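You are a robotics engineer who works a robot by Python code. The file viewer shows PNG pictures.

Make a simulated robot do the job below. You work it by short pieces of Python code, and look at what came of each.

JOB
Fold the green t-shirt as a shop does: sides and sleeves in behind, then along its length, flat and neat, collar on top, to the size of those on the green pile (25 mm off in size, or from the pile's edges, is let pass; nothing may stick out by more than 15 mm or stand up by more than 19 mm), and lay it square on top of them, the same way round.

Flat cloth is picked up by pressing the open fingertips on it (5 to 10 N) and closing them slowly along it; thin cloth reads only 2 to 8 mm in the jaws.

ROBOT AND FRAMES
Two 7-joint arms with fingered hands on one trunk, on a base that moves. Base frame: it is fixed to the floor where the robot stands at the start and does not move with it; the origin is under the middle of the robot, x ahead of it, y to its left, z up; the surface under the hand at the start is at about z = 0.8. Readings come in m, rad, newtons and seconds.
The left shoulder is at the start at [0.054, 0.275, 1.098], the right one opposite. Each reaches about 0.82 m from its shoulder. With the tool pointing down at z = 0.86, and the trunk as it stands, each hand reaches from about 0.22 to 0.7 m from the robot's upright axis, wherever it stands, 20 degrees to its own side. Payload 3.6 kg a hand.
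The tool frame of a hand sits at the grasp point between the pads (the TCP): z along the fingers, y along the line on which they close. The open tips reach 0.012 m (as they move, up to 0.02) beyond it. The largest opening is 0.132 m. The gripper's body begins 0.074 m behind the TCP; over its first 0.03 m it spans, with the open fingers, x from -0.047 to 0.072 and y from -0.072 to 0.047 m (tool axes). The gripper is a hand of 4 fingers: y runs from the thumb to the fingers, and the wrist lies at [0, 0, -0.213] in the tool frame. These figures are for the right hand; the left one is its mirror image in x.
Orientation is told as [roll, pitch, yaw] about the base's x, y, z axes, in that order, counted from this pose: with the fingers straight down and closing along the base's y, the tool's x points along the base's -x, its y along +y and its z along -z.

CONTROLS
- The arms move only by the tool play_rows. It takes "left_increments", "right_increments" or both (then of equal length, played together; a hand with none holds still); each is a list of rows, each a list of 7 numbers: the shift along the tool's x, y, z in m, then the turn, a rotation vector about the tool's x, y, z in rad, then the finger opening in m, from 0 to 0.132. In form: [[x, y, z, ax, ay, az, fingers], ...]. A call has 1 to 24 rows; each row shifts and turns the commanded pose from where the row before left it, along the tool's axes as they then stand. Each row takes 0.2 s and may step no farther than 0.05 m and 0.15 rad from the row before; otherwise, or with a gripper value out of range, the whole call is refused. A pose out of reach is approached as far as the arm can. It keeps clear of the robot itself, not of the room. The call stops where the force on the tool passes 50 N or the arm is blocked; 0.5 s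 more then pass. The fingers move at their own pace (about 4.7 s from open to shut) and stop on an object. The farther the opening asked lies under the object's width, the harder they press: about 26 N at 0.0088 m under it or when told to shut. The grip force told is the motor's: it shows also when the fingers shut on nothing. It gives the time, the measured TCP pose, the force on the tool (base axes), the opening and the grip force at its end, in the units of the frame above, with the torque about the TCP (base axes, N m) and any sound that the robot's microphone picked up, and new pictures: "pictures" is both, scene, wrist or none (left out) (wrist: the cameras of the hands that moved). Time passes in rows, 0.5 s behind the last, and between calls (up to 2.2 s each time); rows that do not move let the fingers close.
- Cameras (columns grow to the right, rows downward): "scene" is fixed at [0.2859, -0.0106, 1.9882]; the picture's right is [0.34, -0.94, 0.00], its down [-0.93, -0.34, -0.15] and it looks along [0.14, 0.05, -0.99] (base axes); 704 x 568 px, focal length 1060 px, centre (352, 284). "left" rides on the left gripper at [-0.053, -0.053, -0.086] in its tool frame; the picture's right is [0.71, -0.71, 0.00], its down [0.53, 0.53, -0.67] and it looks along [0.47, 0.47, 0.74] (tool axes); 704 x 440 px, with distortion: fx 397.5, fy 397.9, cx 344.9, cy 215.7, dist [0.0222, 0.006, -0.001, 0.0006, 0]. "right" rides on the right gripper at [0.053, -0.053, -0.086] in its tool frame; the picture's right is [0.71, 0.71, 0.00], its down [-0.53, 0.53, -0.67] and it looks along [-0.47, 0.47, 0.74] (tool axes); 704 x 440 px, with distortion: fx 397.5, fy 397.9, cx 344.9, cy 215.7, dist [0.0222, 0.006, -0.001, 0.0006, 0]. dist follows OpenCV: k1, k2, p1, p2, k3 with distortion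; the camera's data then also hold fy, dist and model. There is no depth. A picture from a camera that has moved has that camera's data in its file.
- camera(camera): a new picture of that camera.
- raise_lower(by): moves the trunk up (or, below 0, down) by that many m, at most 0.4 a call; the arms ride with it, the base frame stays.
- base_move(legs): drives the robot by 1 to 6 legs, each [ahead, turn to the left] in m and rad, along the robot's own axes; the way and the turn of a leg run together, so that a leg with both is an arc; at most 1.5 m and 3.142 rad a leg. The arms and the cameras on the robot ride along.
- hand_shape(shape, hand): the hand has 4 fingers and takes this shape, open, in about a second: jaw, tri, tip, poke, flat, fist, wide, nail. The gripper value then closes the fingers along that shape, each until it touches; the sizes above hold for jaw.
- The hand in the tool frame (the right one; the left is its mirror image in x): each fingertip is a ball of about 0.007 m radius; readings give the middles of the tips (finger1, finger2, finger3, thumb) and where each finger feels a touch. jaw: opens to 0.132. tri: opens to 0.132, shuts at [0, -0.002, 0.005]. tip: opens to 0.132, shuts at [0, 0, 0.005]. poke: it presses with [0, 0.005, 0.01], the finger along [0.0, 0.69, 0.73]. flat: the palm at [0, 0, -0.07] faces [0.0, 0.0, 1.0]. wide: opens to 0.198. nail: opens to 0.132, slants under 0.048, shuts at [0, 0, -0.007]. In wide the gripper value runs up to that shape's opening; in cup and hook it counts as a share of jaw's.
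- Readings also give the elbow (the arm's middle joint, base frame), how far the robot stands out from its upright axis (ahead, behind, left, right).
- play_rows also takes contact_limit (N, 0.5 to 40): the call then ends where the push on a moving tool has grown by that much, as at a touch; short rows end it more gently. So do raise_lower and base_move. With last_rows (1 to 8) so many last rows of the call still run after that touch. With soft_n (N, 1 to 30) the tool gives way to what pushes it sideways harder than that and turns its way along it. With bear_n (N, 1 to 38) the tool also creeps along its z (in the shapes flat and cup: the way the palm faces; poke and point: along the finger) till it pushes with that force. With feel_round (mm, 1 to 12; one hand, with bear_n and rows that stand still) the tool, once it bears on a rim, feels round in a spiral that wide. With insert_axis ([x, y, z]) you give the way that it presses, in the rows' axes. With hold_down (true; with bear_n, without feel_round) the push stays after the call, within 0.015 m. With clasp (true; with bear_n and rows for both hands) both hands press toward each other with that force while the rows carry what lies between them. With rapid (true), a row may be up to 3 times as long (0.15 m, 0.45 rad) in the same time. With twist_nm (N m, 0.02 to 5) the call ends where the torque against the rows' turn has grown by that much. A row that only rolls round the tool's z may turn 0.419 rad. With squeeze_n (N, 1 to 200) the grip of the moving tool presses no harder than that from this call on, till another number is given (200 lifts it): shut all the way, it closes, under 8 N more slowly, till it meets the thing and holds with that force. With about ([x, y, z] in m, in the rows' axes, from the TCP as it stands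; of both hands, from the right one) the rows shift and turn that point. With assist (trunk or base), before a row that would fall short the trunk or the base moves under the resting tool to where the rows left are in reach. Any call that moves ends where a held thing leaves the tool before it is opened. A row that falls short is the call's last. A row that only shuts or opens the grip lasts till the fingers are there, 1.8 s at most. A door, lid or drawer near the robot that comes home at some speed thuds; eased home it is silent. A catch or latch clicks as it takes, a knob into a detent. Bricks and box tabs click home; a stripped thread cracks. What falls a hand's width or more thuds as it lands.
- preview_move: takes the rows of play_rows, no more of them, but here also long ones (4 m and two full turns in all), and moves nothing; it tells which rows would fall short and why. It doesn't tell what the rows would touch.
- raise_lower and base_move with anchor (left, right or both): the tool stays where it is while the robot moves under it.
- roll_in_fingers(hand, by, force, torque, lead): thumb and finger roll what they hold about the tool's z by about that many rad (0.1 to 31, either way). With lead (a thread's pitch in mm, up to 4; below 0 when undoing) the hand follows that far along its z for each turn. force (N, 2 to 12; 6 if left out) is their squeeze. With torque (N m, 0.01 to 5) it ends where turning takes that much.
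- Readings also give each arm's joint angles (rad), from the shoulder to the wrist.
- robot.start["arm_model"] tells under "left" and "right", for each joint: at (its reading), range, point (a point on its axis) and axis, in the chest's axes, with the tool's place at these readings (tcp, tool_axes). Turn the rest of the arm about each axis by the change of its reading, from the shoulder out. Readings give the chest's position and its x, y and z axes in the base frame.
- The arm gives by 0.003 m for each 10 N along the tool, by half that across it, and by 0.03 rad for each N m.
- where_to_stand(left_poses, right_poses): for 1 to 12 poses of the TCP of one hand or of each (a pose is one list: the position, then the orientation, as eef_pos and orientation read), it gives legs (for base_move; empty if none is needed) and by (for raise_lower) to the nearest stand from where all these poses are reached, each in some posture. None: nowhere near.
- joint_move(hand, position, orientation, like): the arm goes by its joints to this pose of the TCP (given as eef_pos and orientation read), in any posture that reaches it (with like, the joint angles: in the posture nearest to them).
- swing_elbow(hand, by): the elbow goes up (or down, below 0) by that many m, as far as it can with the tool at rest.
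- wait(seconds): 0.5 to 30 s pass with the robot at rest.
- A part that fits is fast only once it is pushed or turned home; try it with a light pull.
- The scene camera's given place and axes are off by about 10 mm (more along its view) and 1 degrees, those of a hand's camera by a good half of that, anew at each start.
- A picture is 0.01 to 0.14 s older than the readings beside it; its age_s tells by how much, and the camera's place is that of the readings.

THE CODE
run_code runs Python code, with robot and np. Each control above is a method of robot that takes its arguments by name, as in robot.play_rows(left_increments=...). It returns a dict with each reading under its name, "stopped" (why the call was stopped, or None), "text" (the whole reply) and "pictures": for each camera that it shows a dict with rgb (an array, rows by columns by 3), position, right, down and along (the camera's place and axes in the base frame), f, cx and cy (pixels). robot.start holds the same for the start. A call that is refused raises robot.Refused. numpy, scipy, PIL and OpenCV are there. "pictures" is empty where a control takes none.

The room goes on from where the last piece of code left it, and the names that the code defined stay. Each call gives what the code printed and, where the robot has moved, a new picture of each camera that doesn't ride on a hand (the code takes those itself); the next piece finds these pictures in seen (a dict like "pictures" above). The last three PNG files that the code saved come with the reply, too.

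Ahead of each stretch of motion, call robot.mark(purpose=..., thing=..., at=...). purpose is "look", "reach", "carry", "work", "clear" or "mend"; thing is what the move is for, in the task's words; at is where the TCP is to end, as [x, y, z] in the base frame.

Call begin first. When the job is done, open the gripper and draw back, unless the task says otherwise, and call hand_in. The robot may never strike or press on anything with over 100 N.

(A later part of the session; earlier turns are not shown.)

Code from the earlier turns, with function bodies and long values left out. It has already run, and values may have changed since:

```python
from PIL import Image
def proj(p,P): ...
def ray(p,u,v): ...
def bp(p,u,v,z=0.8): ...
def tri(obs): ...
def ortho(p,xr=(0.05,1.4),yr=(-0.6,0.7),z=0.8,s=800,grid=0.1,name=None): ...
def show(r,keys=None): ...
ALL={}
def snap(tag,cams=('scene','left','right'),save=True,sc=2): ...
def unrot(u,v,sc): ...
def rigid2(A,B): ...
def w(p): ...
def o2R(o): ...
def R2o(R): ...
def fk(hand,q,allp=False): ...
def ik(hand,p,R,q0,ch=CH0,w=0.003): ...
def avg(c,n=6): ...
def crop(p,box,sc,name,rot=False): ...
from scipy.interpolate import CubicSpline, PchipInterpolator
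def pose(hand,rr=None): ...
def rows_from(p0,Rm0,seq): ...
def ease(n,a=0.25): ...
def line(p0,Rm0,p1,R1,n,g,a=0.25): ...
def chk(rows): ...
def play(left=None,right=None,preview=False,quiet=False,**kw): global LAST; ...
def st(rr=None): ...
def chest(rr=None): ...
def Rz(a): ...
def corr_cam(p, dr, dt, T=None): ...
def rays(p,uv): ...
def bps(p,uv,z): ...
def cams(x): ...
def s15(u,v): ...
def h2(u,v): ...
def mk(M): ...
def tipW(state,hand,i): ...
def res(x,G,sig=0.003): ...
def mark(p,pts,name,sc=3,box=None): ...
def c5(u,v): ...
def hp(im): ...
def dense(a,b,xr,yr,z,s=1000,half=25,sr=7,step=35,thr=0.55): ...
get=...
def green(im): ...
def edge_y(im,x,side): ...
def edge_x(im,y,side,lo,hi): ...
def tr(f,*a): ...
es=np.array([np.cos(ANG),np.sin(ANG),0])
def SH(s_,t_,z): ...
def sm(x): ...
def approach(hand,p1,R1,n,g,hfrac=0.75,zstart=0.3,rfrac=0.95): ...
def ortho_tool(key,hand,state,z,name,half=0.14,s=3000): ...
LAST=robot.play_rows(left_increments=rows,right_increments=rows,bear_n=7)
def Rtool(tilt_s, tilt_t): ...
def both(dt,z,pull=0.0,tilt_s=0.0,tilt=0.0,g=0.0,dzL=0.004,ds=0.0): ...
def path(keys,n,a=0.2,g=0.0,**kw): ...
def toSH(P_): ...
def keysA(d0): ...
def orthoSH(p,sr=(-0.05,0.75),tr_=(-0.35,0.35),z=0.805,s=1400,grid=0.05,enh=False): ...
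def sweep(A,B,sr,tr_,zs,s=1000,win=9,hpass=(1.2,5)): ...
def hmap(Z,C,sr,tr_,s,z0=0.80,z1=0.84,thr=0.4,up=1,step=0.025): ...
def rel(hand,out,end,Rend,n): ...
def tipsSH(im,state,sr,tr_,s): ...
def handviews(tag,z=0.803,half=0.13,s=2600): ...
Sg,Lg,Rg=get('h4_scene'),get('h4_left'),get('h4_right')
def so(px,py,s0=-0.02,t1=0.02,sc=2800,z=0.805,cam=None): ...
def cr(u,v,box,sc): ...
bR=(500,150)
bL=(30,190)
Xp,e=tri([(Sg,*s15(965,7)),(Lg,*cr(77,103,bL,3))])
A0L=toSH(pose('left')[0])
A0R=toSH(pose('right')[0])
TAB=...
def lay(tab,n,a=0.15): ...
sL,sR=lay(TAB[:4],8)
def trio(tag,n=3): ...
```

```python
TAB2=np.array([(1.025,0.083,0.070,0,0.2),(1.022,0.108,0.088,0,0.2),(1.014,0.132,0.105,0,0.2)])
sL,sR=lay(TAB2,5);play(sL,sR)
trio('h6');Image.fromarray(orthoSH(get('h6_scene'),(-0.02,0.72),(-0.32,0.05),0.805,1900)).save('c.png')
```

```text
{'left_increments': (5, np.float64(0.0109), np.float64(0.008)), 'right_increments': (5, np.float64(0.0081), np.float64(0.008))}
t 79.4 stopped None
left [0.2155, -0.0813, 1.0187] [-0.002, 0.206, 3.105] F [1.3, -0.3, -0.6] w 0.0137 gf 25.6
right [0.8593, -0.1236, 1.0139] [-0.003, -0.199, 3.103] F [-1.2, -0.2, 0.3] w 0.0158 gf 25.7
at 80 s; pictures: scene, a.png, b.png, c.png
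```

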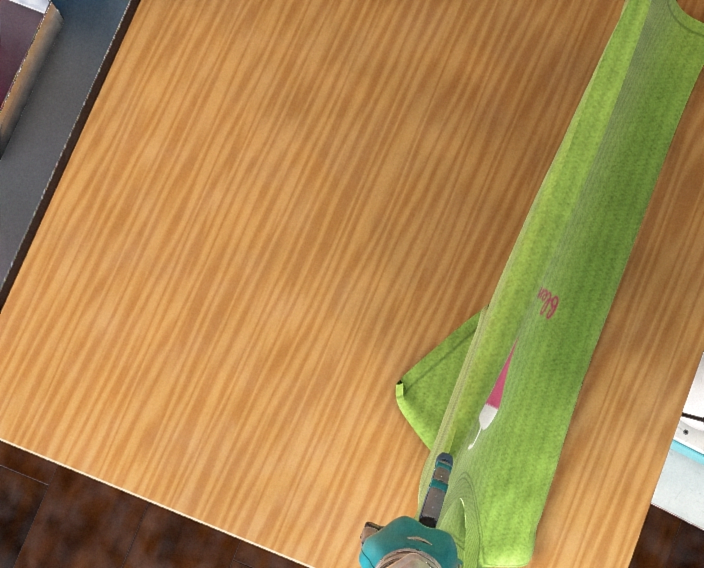

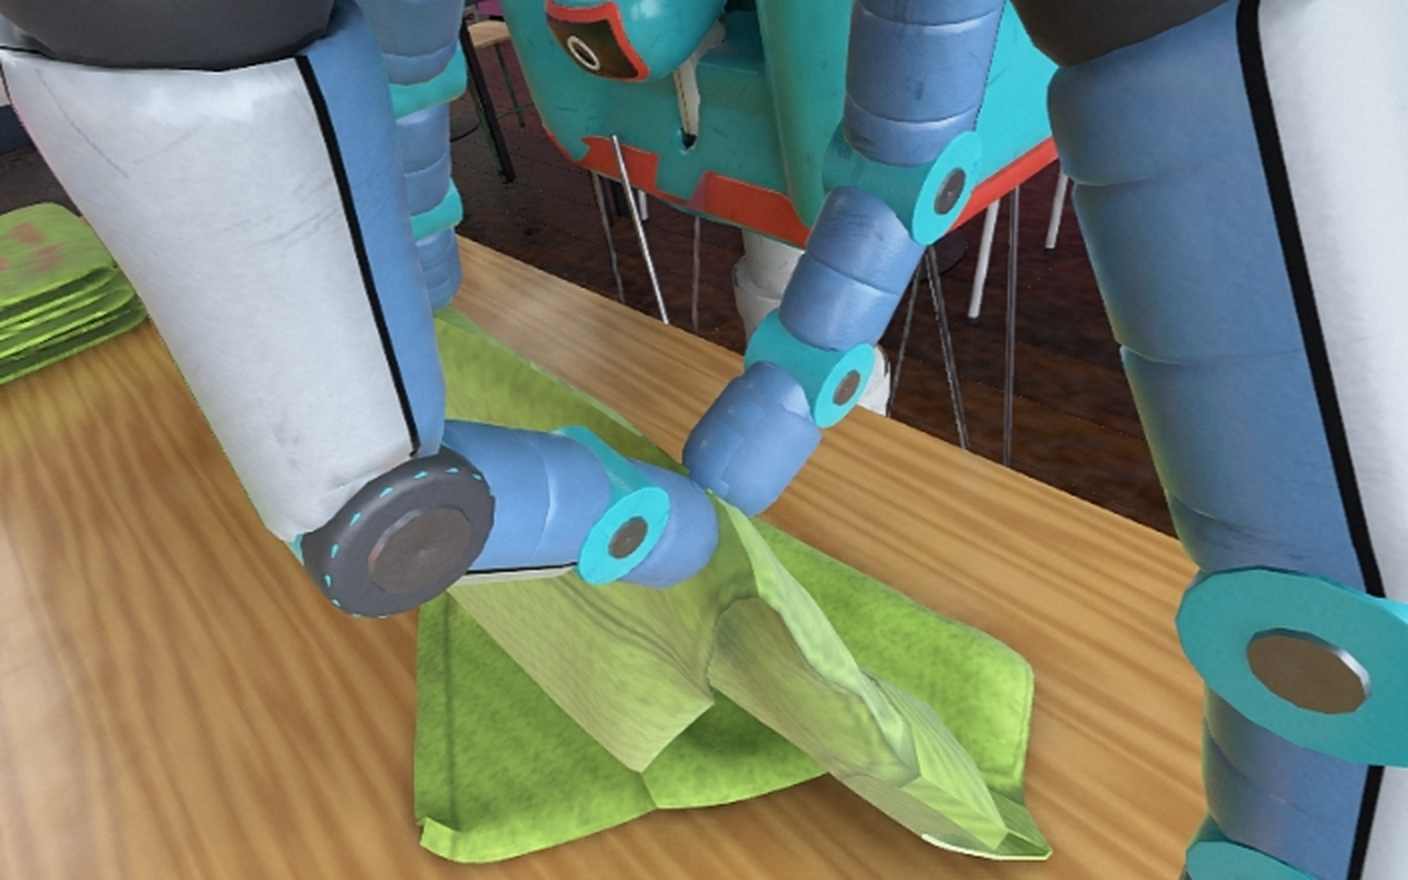

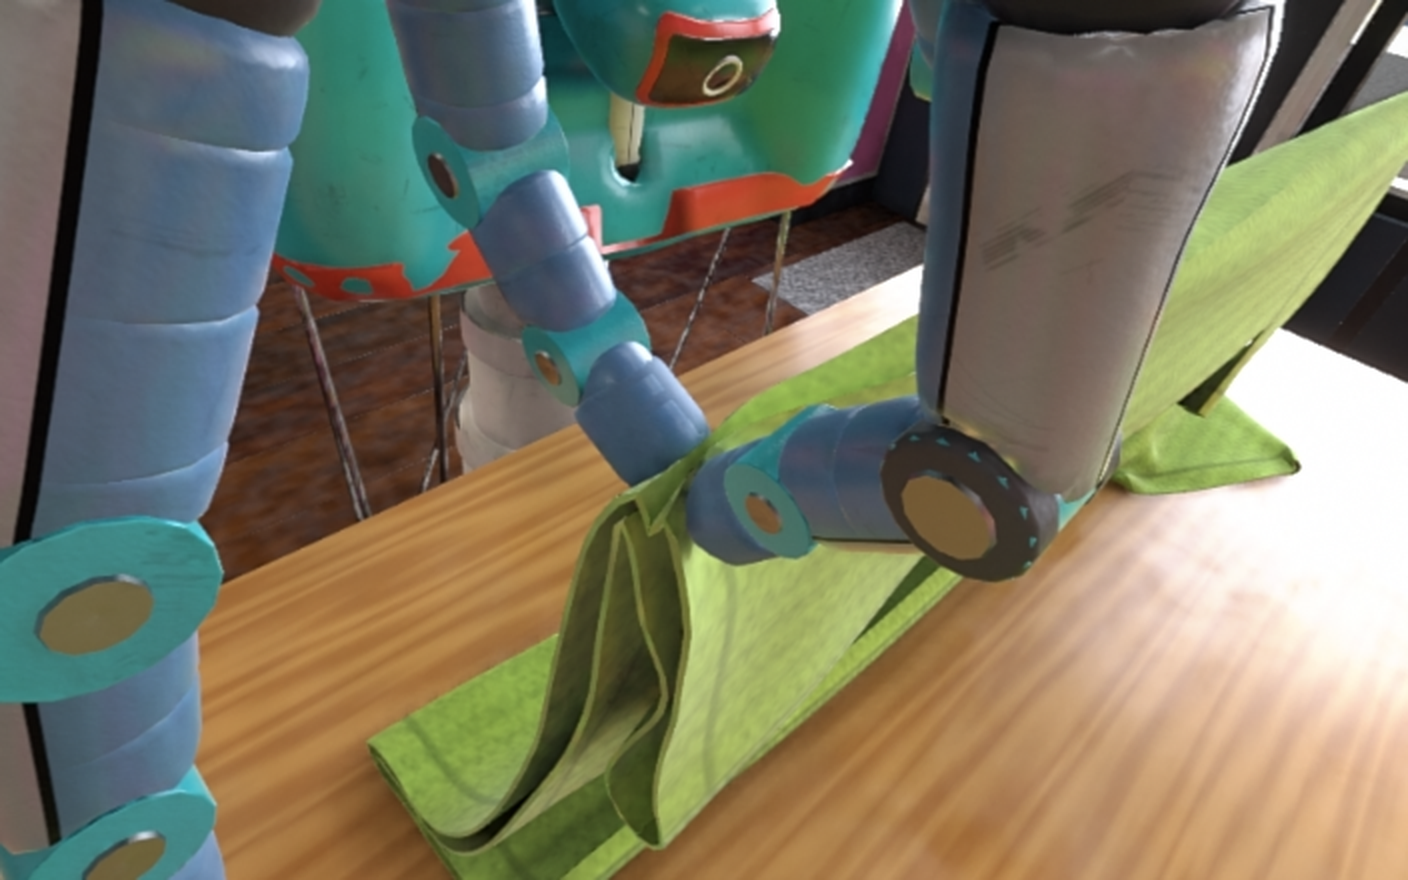

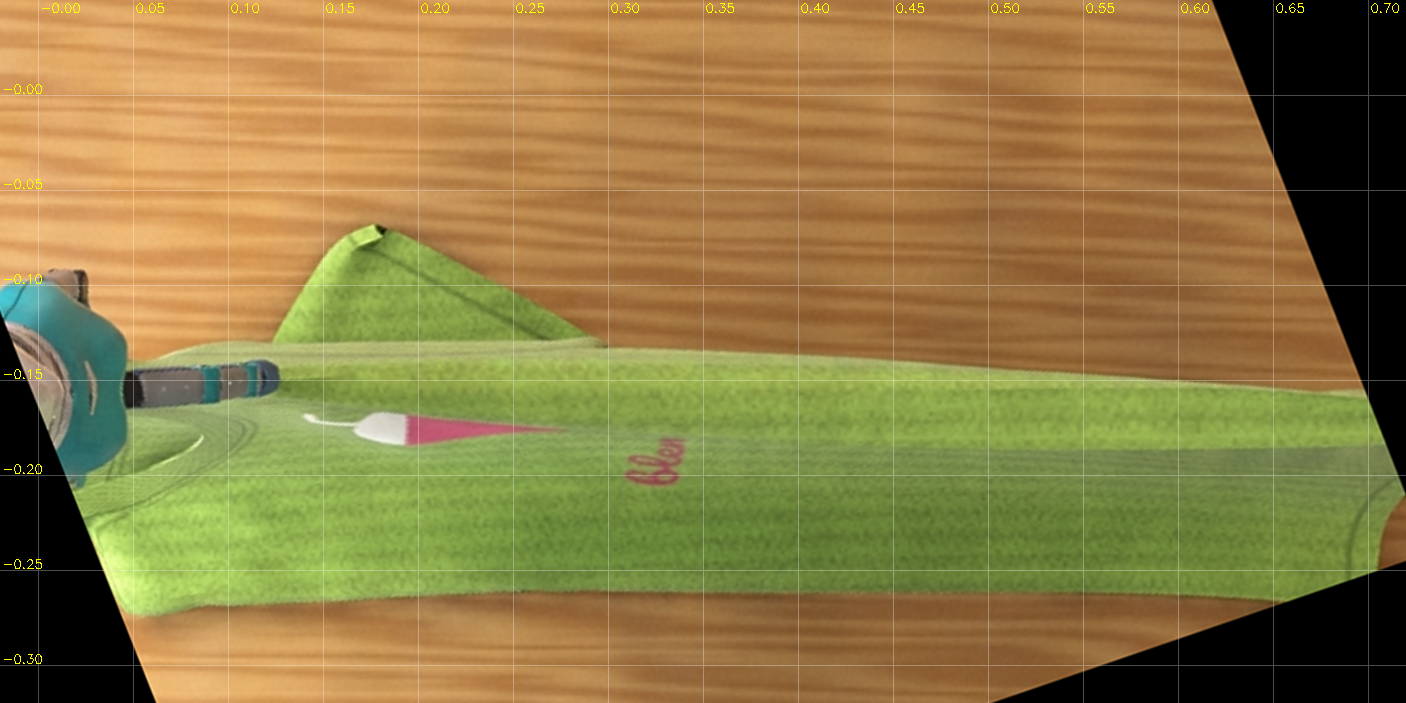

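```python
for c in('scene','left','right'): ALL['h6_'+c]=avg(c,8)
crop(ALL['h6_left'],(190,270,440,440),5,'a.png',True)
crop(ALL['h6_right'],(540,110,690,260),7,'b.png',True)
Lg,Rg=get('h6_left'),get('h6_right')
for n,(u,v) in dict(f1=(1180,403),f2=(1205,415),top=(1253,340)).items():
    d=ray(Rg,*unrot(u,v,2));
    for s_ in(0.16,0.29):
        k=(s_-toSH(Rg['position'])[0])/(d@es);print(n,toSH(Rg['position']+k*d))
for n,(u,v) in dict(kink=(640,770),sh=(713,705),edge=(450,590)).items():
    for z in(0.82,0.85,0.9,0.95): print(n,toSH(bp(Lg,*unrot(u,v,2),z)))
print(toSH(pose('left')[0]),toSH(pose('right')[0]))
```

```text
f1 [ 0.16  -0.15   0.794]
f1 [ 0.29  -0.139  0.858]
f2 [ 0.16  -0.133  0.795]
f2 [ 0.29  -0.125  0.859]
top [ 0.16  -0.134  0.856]
top [ 0.29  -0.126  0.907]
kink [ 0.129 -0.136  0.82 ]
kink [ 0.111 -0.13   0.85 ]
kink [ 0.082 -0.12   0.9  ]
kink [ 0.053 -0.11   0.95 ]
sh [ 0.127 -0.172  0.82 ]
sh [ 0.11  -0.162  0.85 ]
sh [ 0.081 -0.145  0.9  ]
sh [ 0.052 -0.128  0.95 ]
edge [ 0.268 -0.133  0.82 ]
edge [ 0.235 -0.128  0.85 ]
edge [ 0.18  -0.118  0.9  ]
edge [ 0.125 -0.108  0.95 ]
[ 0.039 -0.131  1.019] [ 0.684 -0.151  1.014]
at 80 s; pictures: a.png, b.png
```

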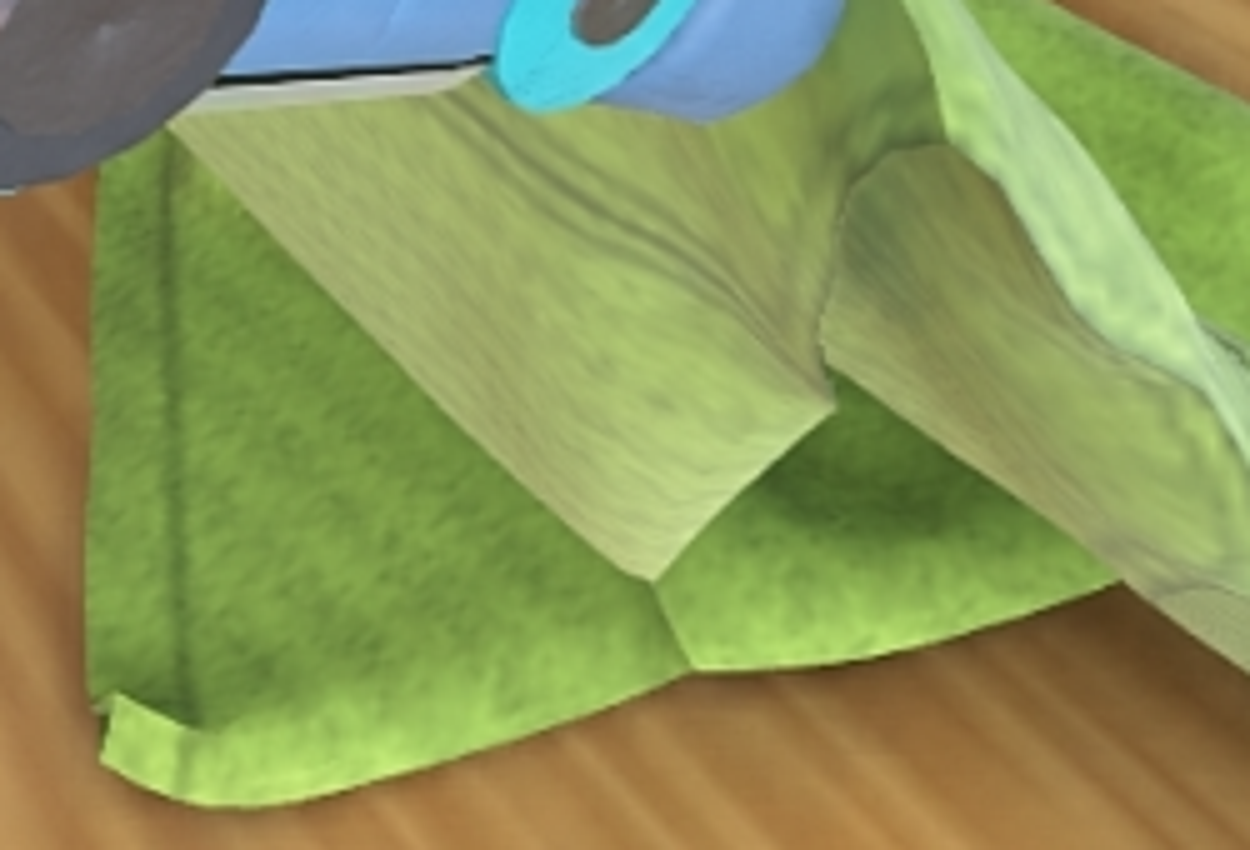

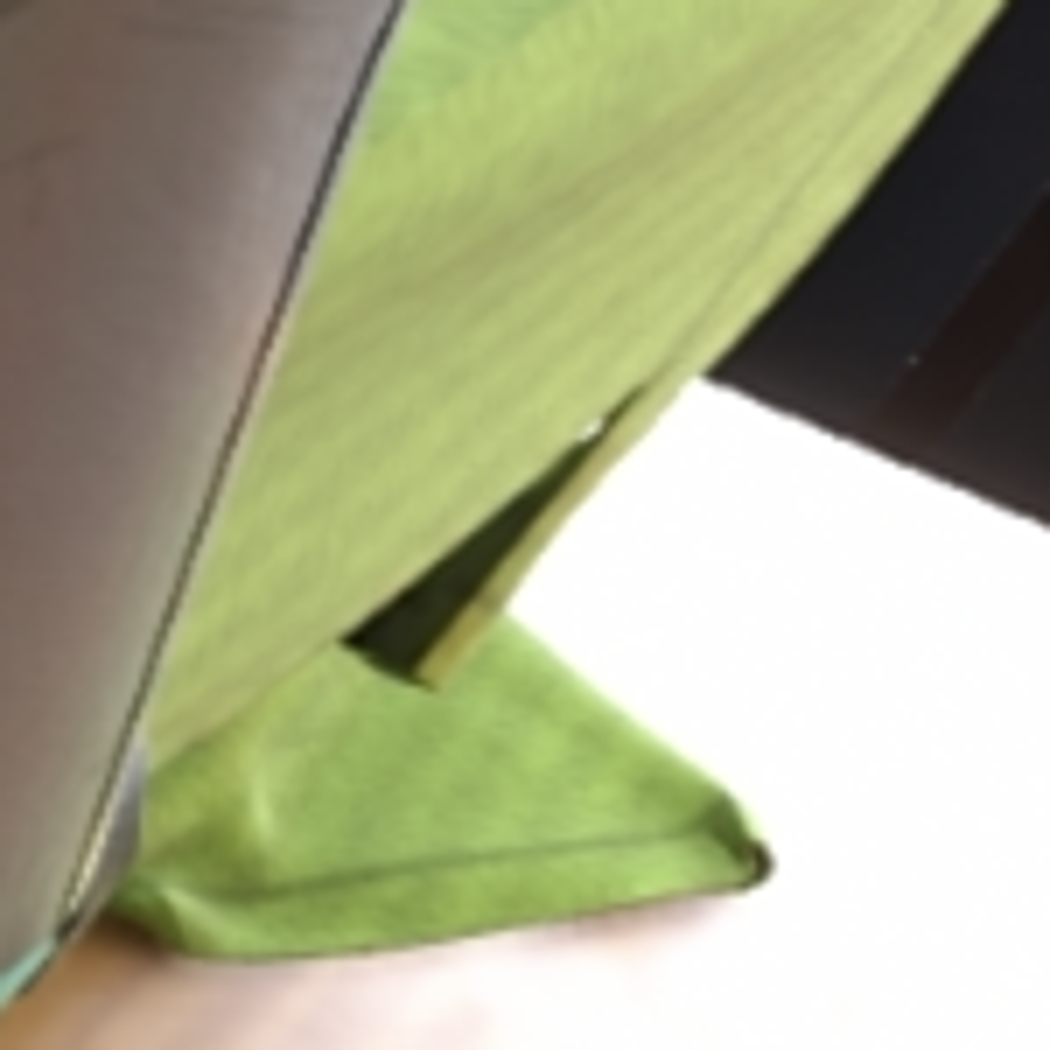

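```python
robot.mark(purpose='mend',thing='green t-shirt: far sleeve, slid too far out',at=list(SH(0.684,-0.196,1.012)))
TAB3=np.array([(1.014,0.132,0.105,0,0.2),(1.012,0.10,0.082,0,0.2),(1.008,0.068,0.058,0,0.2)])
sL,sR=lay(TAB3,6);play(sL,sR)
trio('h7');Image.fromarray(orthoSH(get('h7_scene'),(-0.02,0.72),(-0.32,0.05),0.805,1900)).save('c.png')
```

```text
{'left_increments': (6, np.float64(0.012), np.float64(0.007)), 'right_increments': (6, np.float64(0.0089), np.float64(0.006))}
t 82.0 stopped None
left [0.2133, -0.1466, 1.0124] [0.0, 0.195, 3.107] F [0.8, 0.1, -0.5] w 0.0137 gf 25.9
right [0.8569, -0.1705, 1.0082] [-0.002, -0.208, 3.11] F [-1.0, 0.1, 0.0] w 0.0158 gf 26.0
at 83 s; pictures: scene, a.png, b.png, c.png
```

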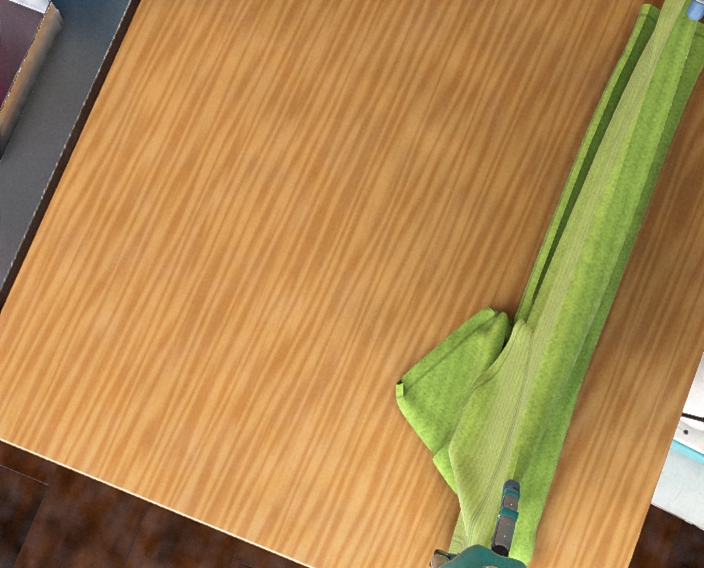

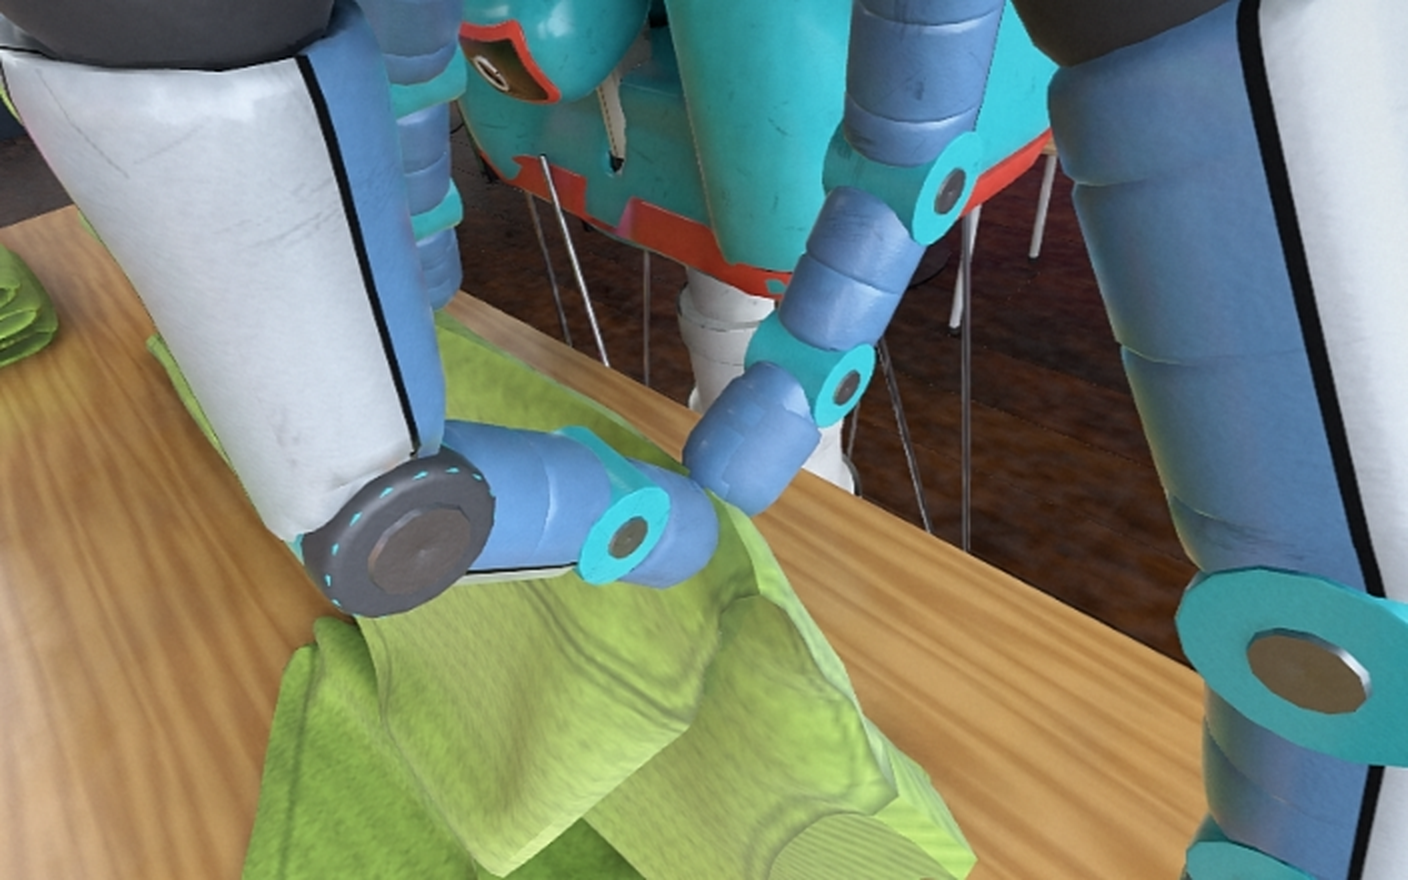

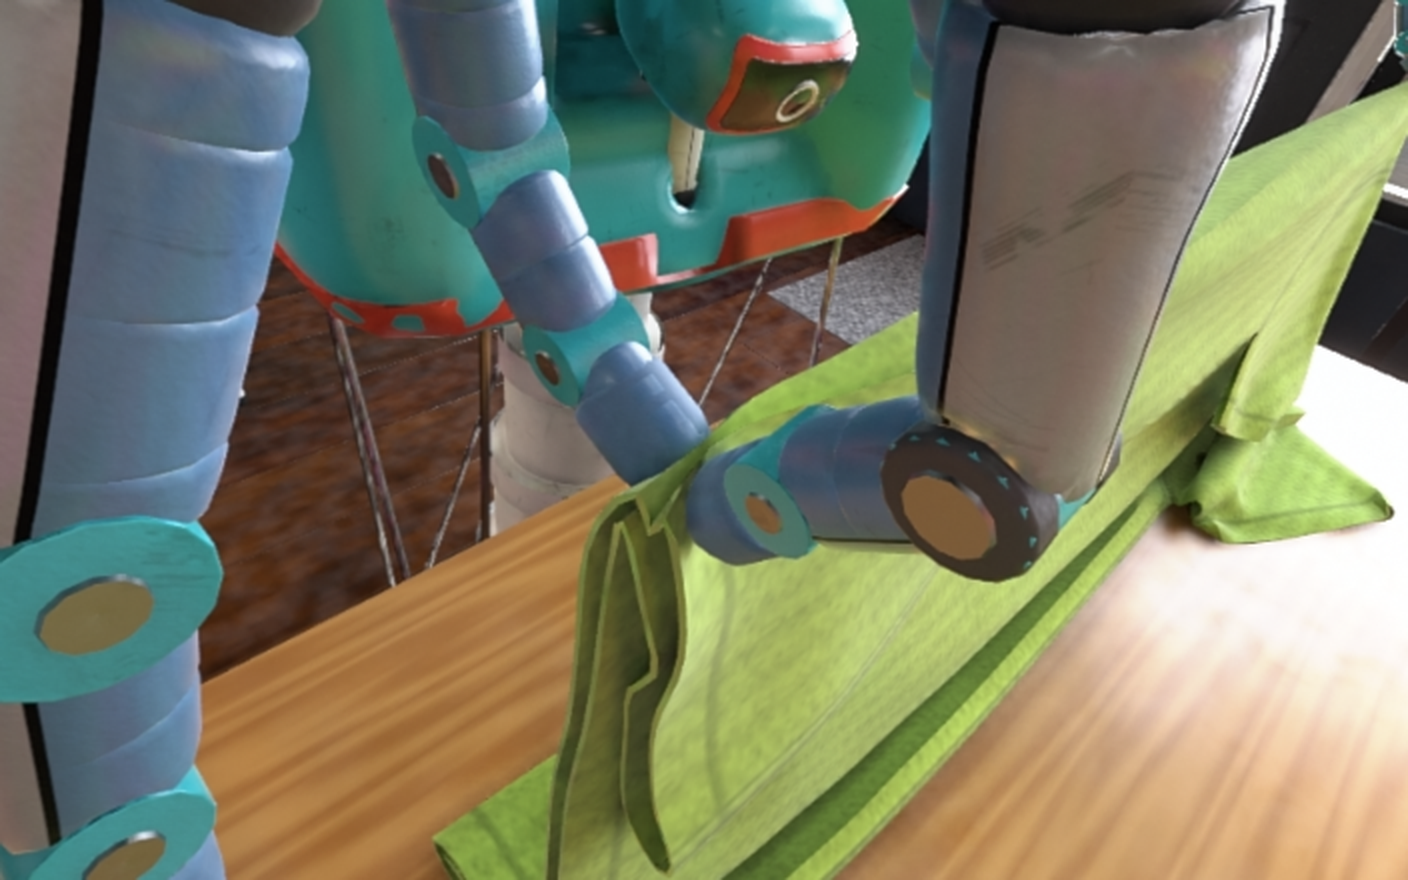

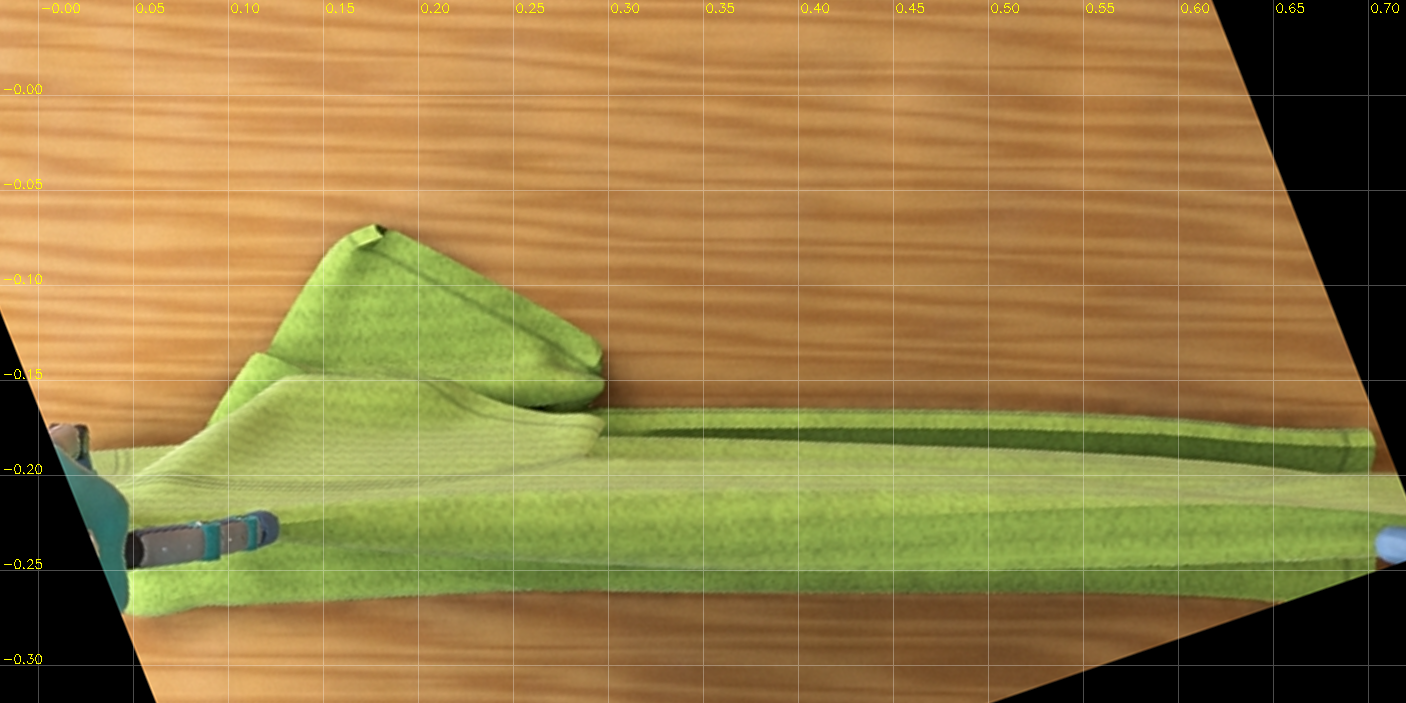

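```python
robot.mark(purpose='mend',thing='green t-shirt: far sleeve, slid too far out',at=list(SH(0.684,-0.256,1.06)))
TAB4=np.array([(1.008,0.068,0.058,0,0.2),(1.035,0.05,0.044,0,0.2),(1.055,0.025,0.022,0,0.2),(1.06,-0.002,-0.002,0,0.2)])
sL,sR=lay(TAB4,7);play(sL,sR)
trio('h8');Image.fromarray(orthoSH(get('h8_scene'),(-0.02,0.72),(-0.32,0.05),0.805,1900)).save('c.png')
```

```text
{'left_increments': (7, np.float64(0.0153), np.float64(0.005)), 'right_increments': (7, np.float64(0.0143), np.float64(0.008))}
t 84.9 stopped None
left [0.2102, -0.2163, 1.0653] [0.0, 0.194, 3.107] F [1.0, 0.1, -0.4] w 0.0137 gf 26.5
right [0.8548, -0.23, 1.0603] [0.004, -0.195, 3.11] F [-1.3, 0.1, -0.1] w 0.0158 gf 25.8
at 86 s; pictures: scene, a.png, b.png, c.png
```

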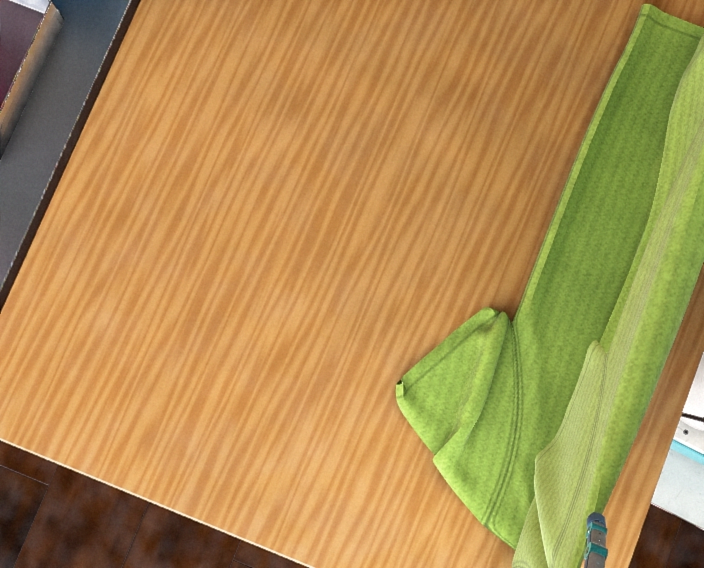

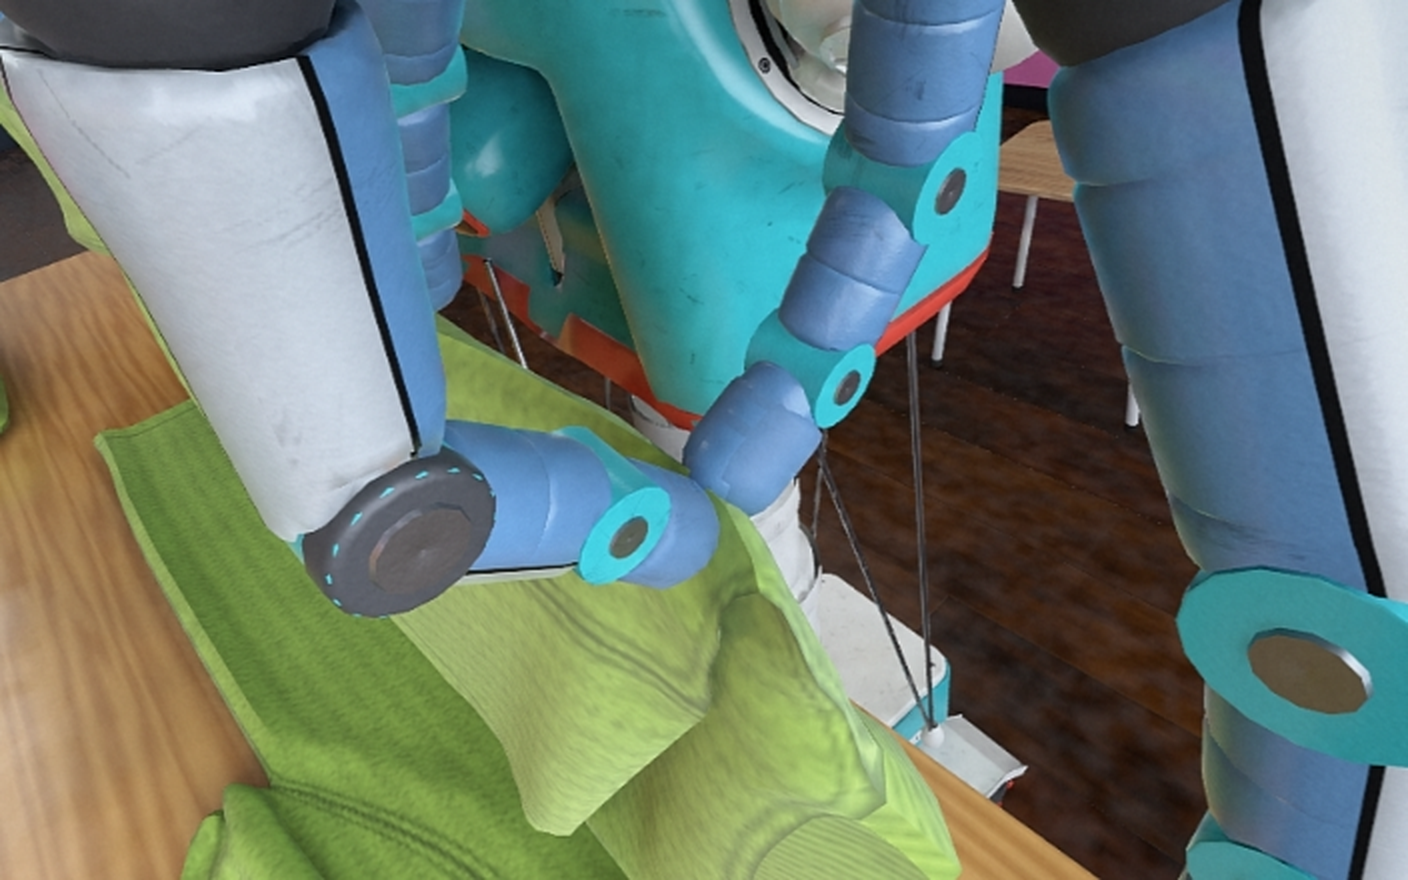

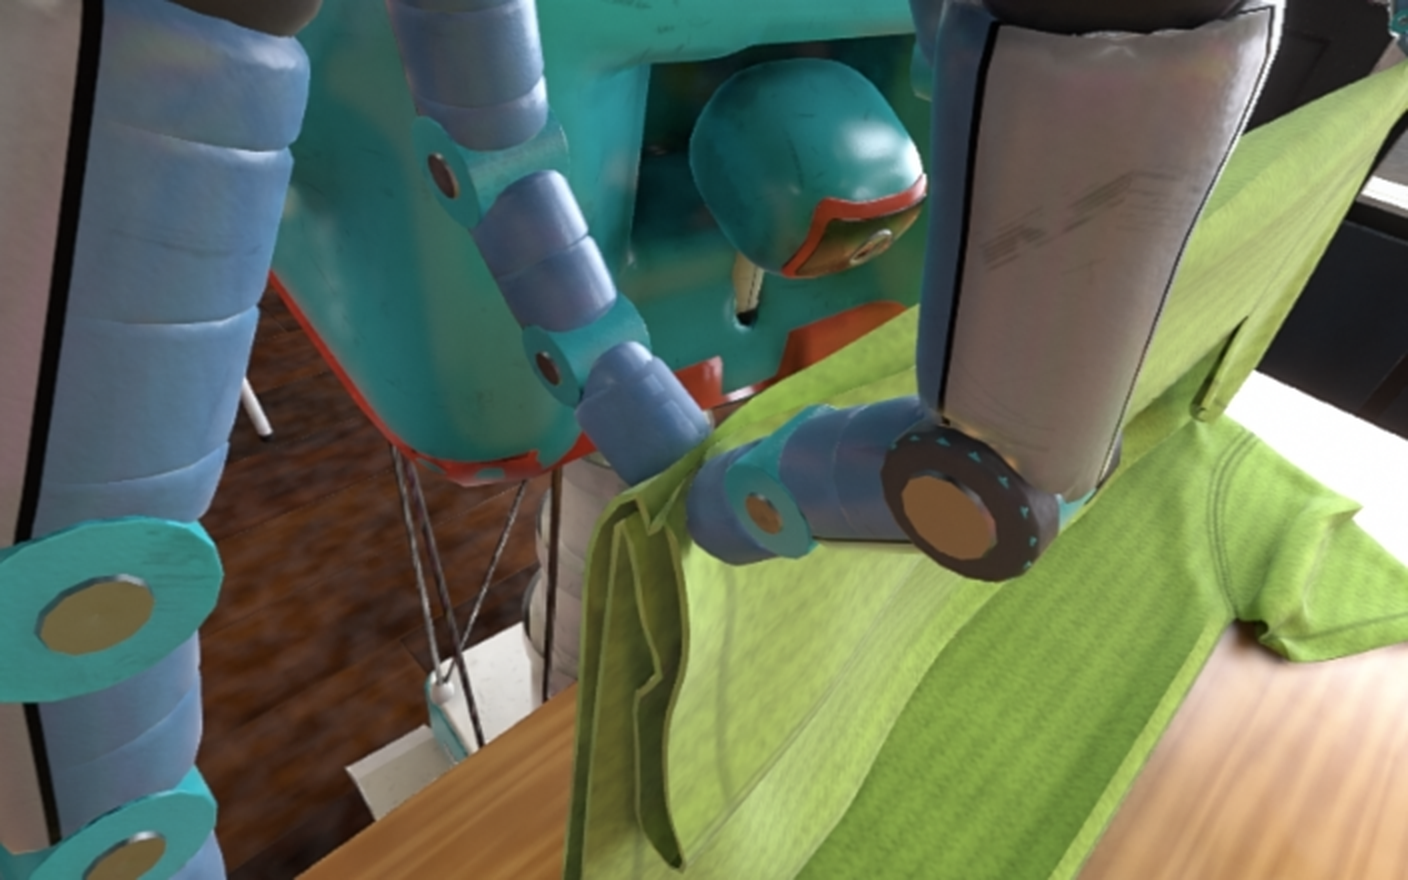

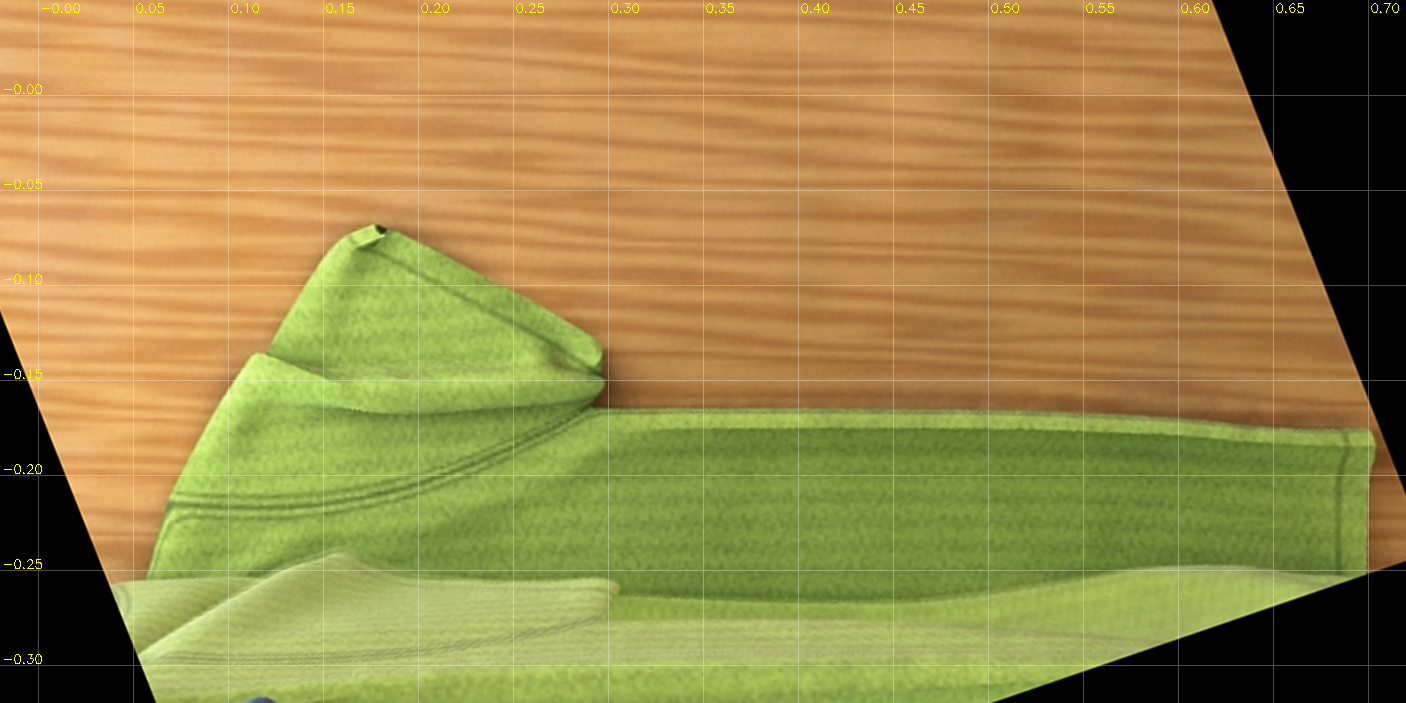

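```python
robot.mark(purpose='work',thing='green t-shirt: fold the far side and sleeve in behind',at=list(SH(0.679,0.024,0.822)))
TAB5=np.array([(1.06,-0.002,-0.002,0,0.2),(1.051,0.002,0.002,0,0.2),(1.03,0.03,0.028,0,0.2),(1.008,0.058,0.053,0,0.2),(0.995,0.071,0.064,0,0.2)])
sL,sR=lay(TAB5,8);play(sL,sR)
trio('h9');Image.fromarray(orthoSH(get('h9_scene'),(-0.02,0.72),(-0.32,0.05),0.805,1900)).save('c.png')
```

```text
{'left_increments': (8, np.float64(0.0143), np.float64(0.006)), 'right_increments': (8, np.float64(0.0136), np.float64(0.007))}
t 88.2 stopped None
left [0.2135, -0.1424, 0.9999] [0.0, 0.204, 3.107] F [1.4, -0.1, -0.4] w 0.0137 gf 26.3
right [0.8579, -0.1646, 0.9949] [-0.004, -0.199, 3.103] F [-1.2, -0.2, 0.1] w 0.0158 gf 25.7
at 90 s; pictures: scene, a.png, b.png, c.png
```

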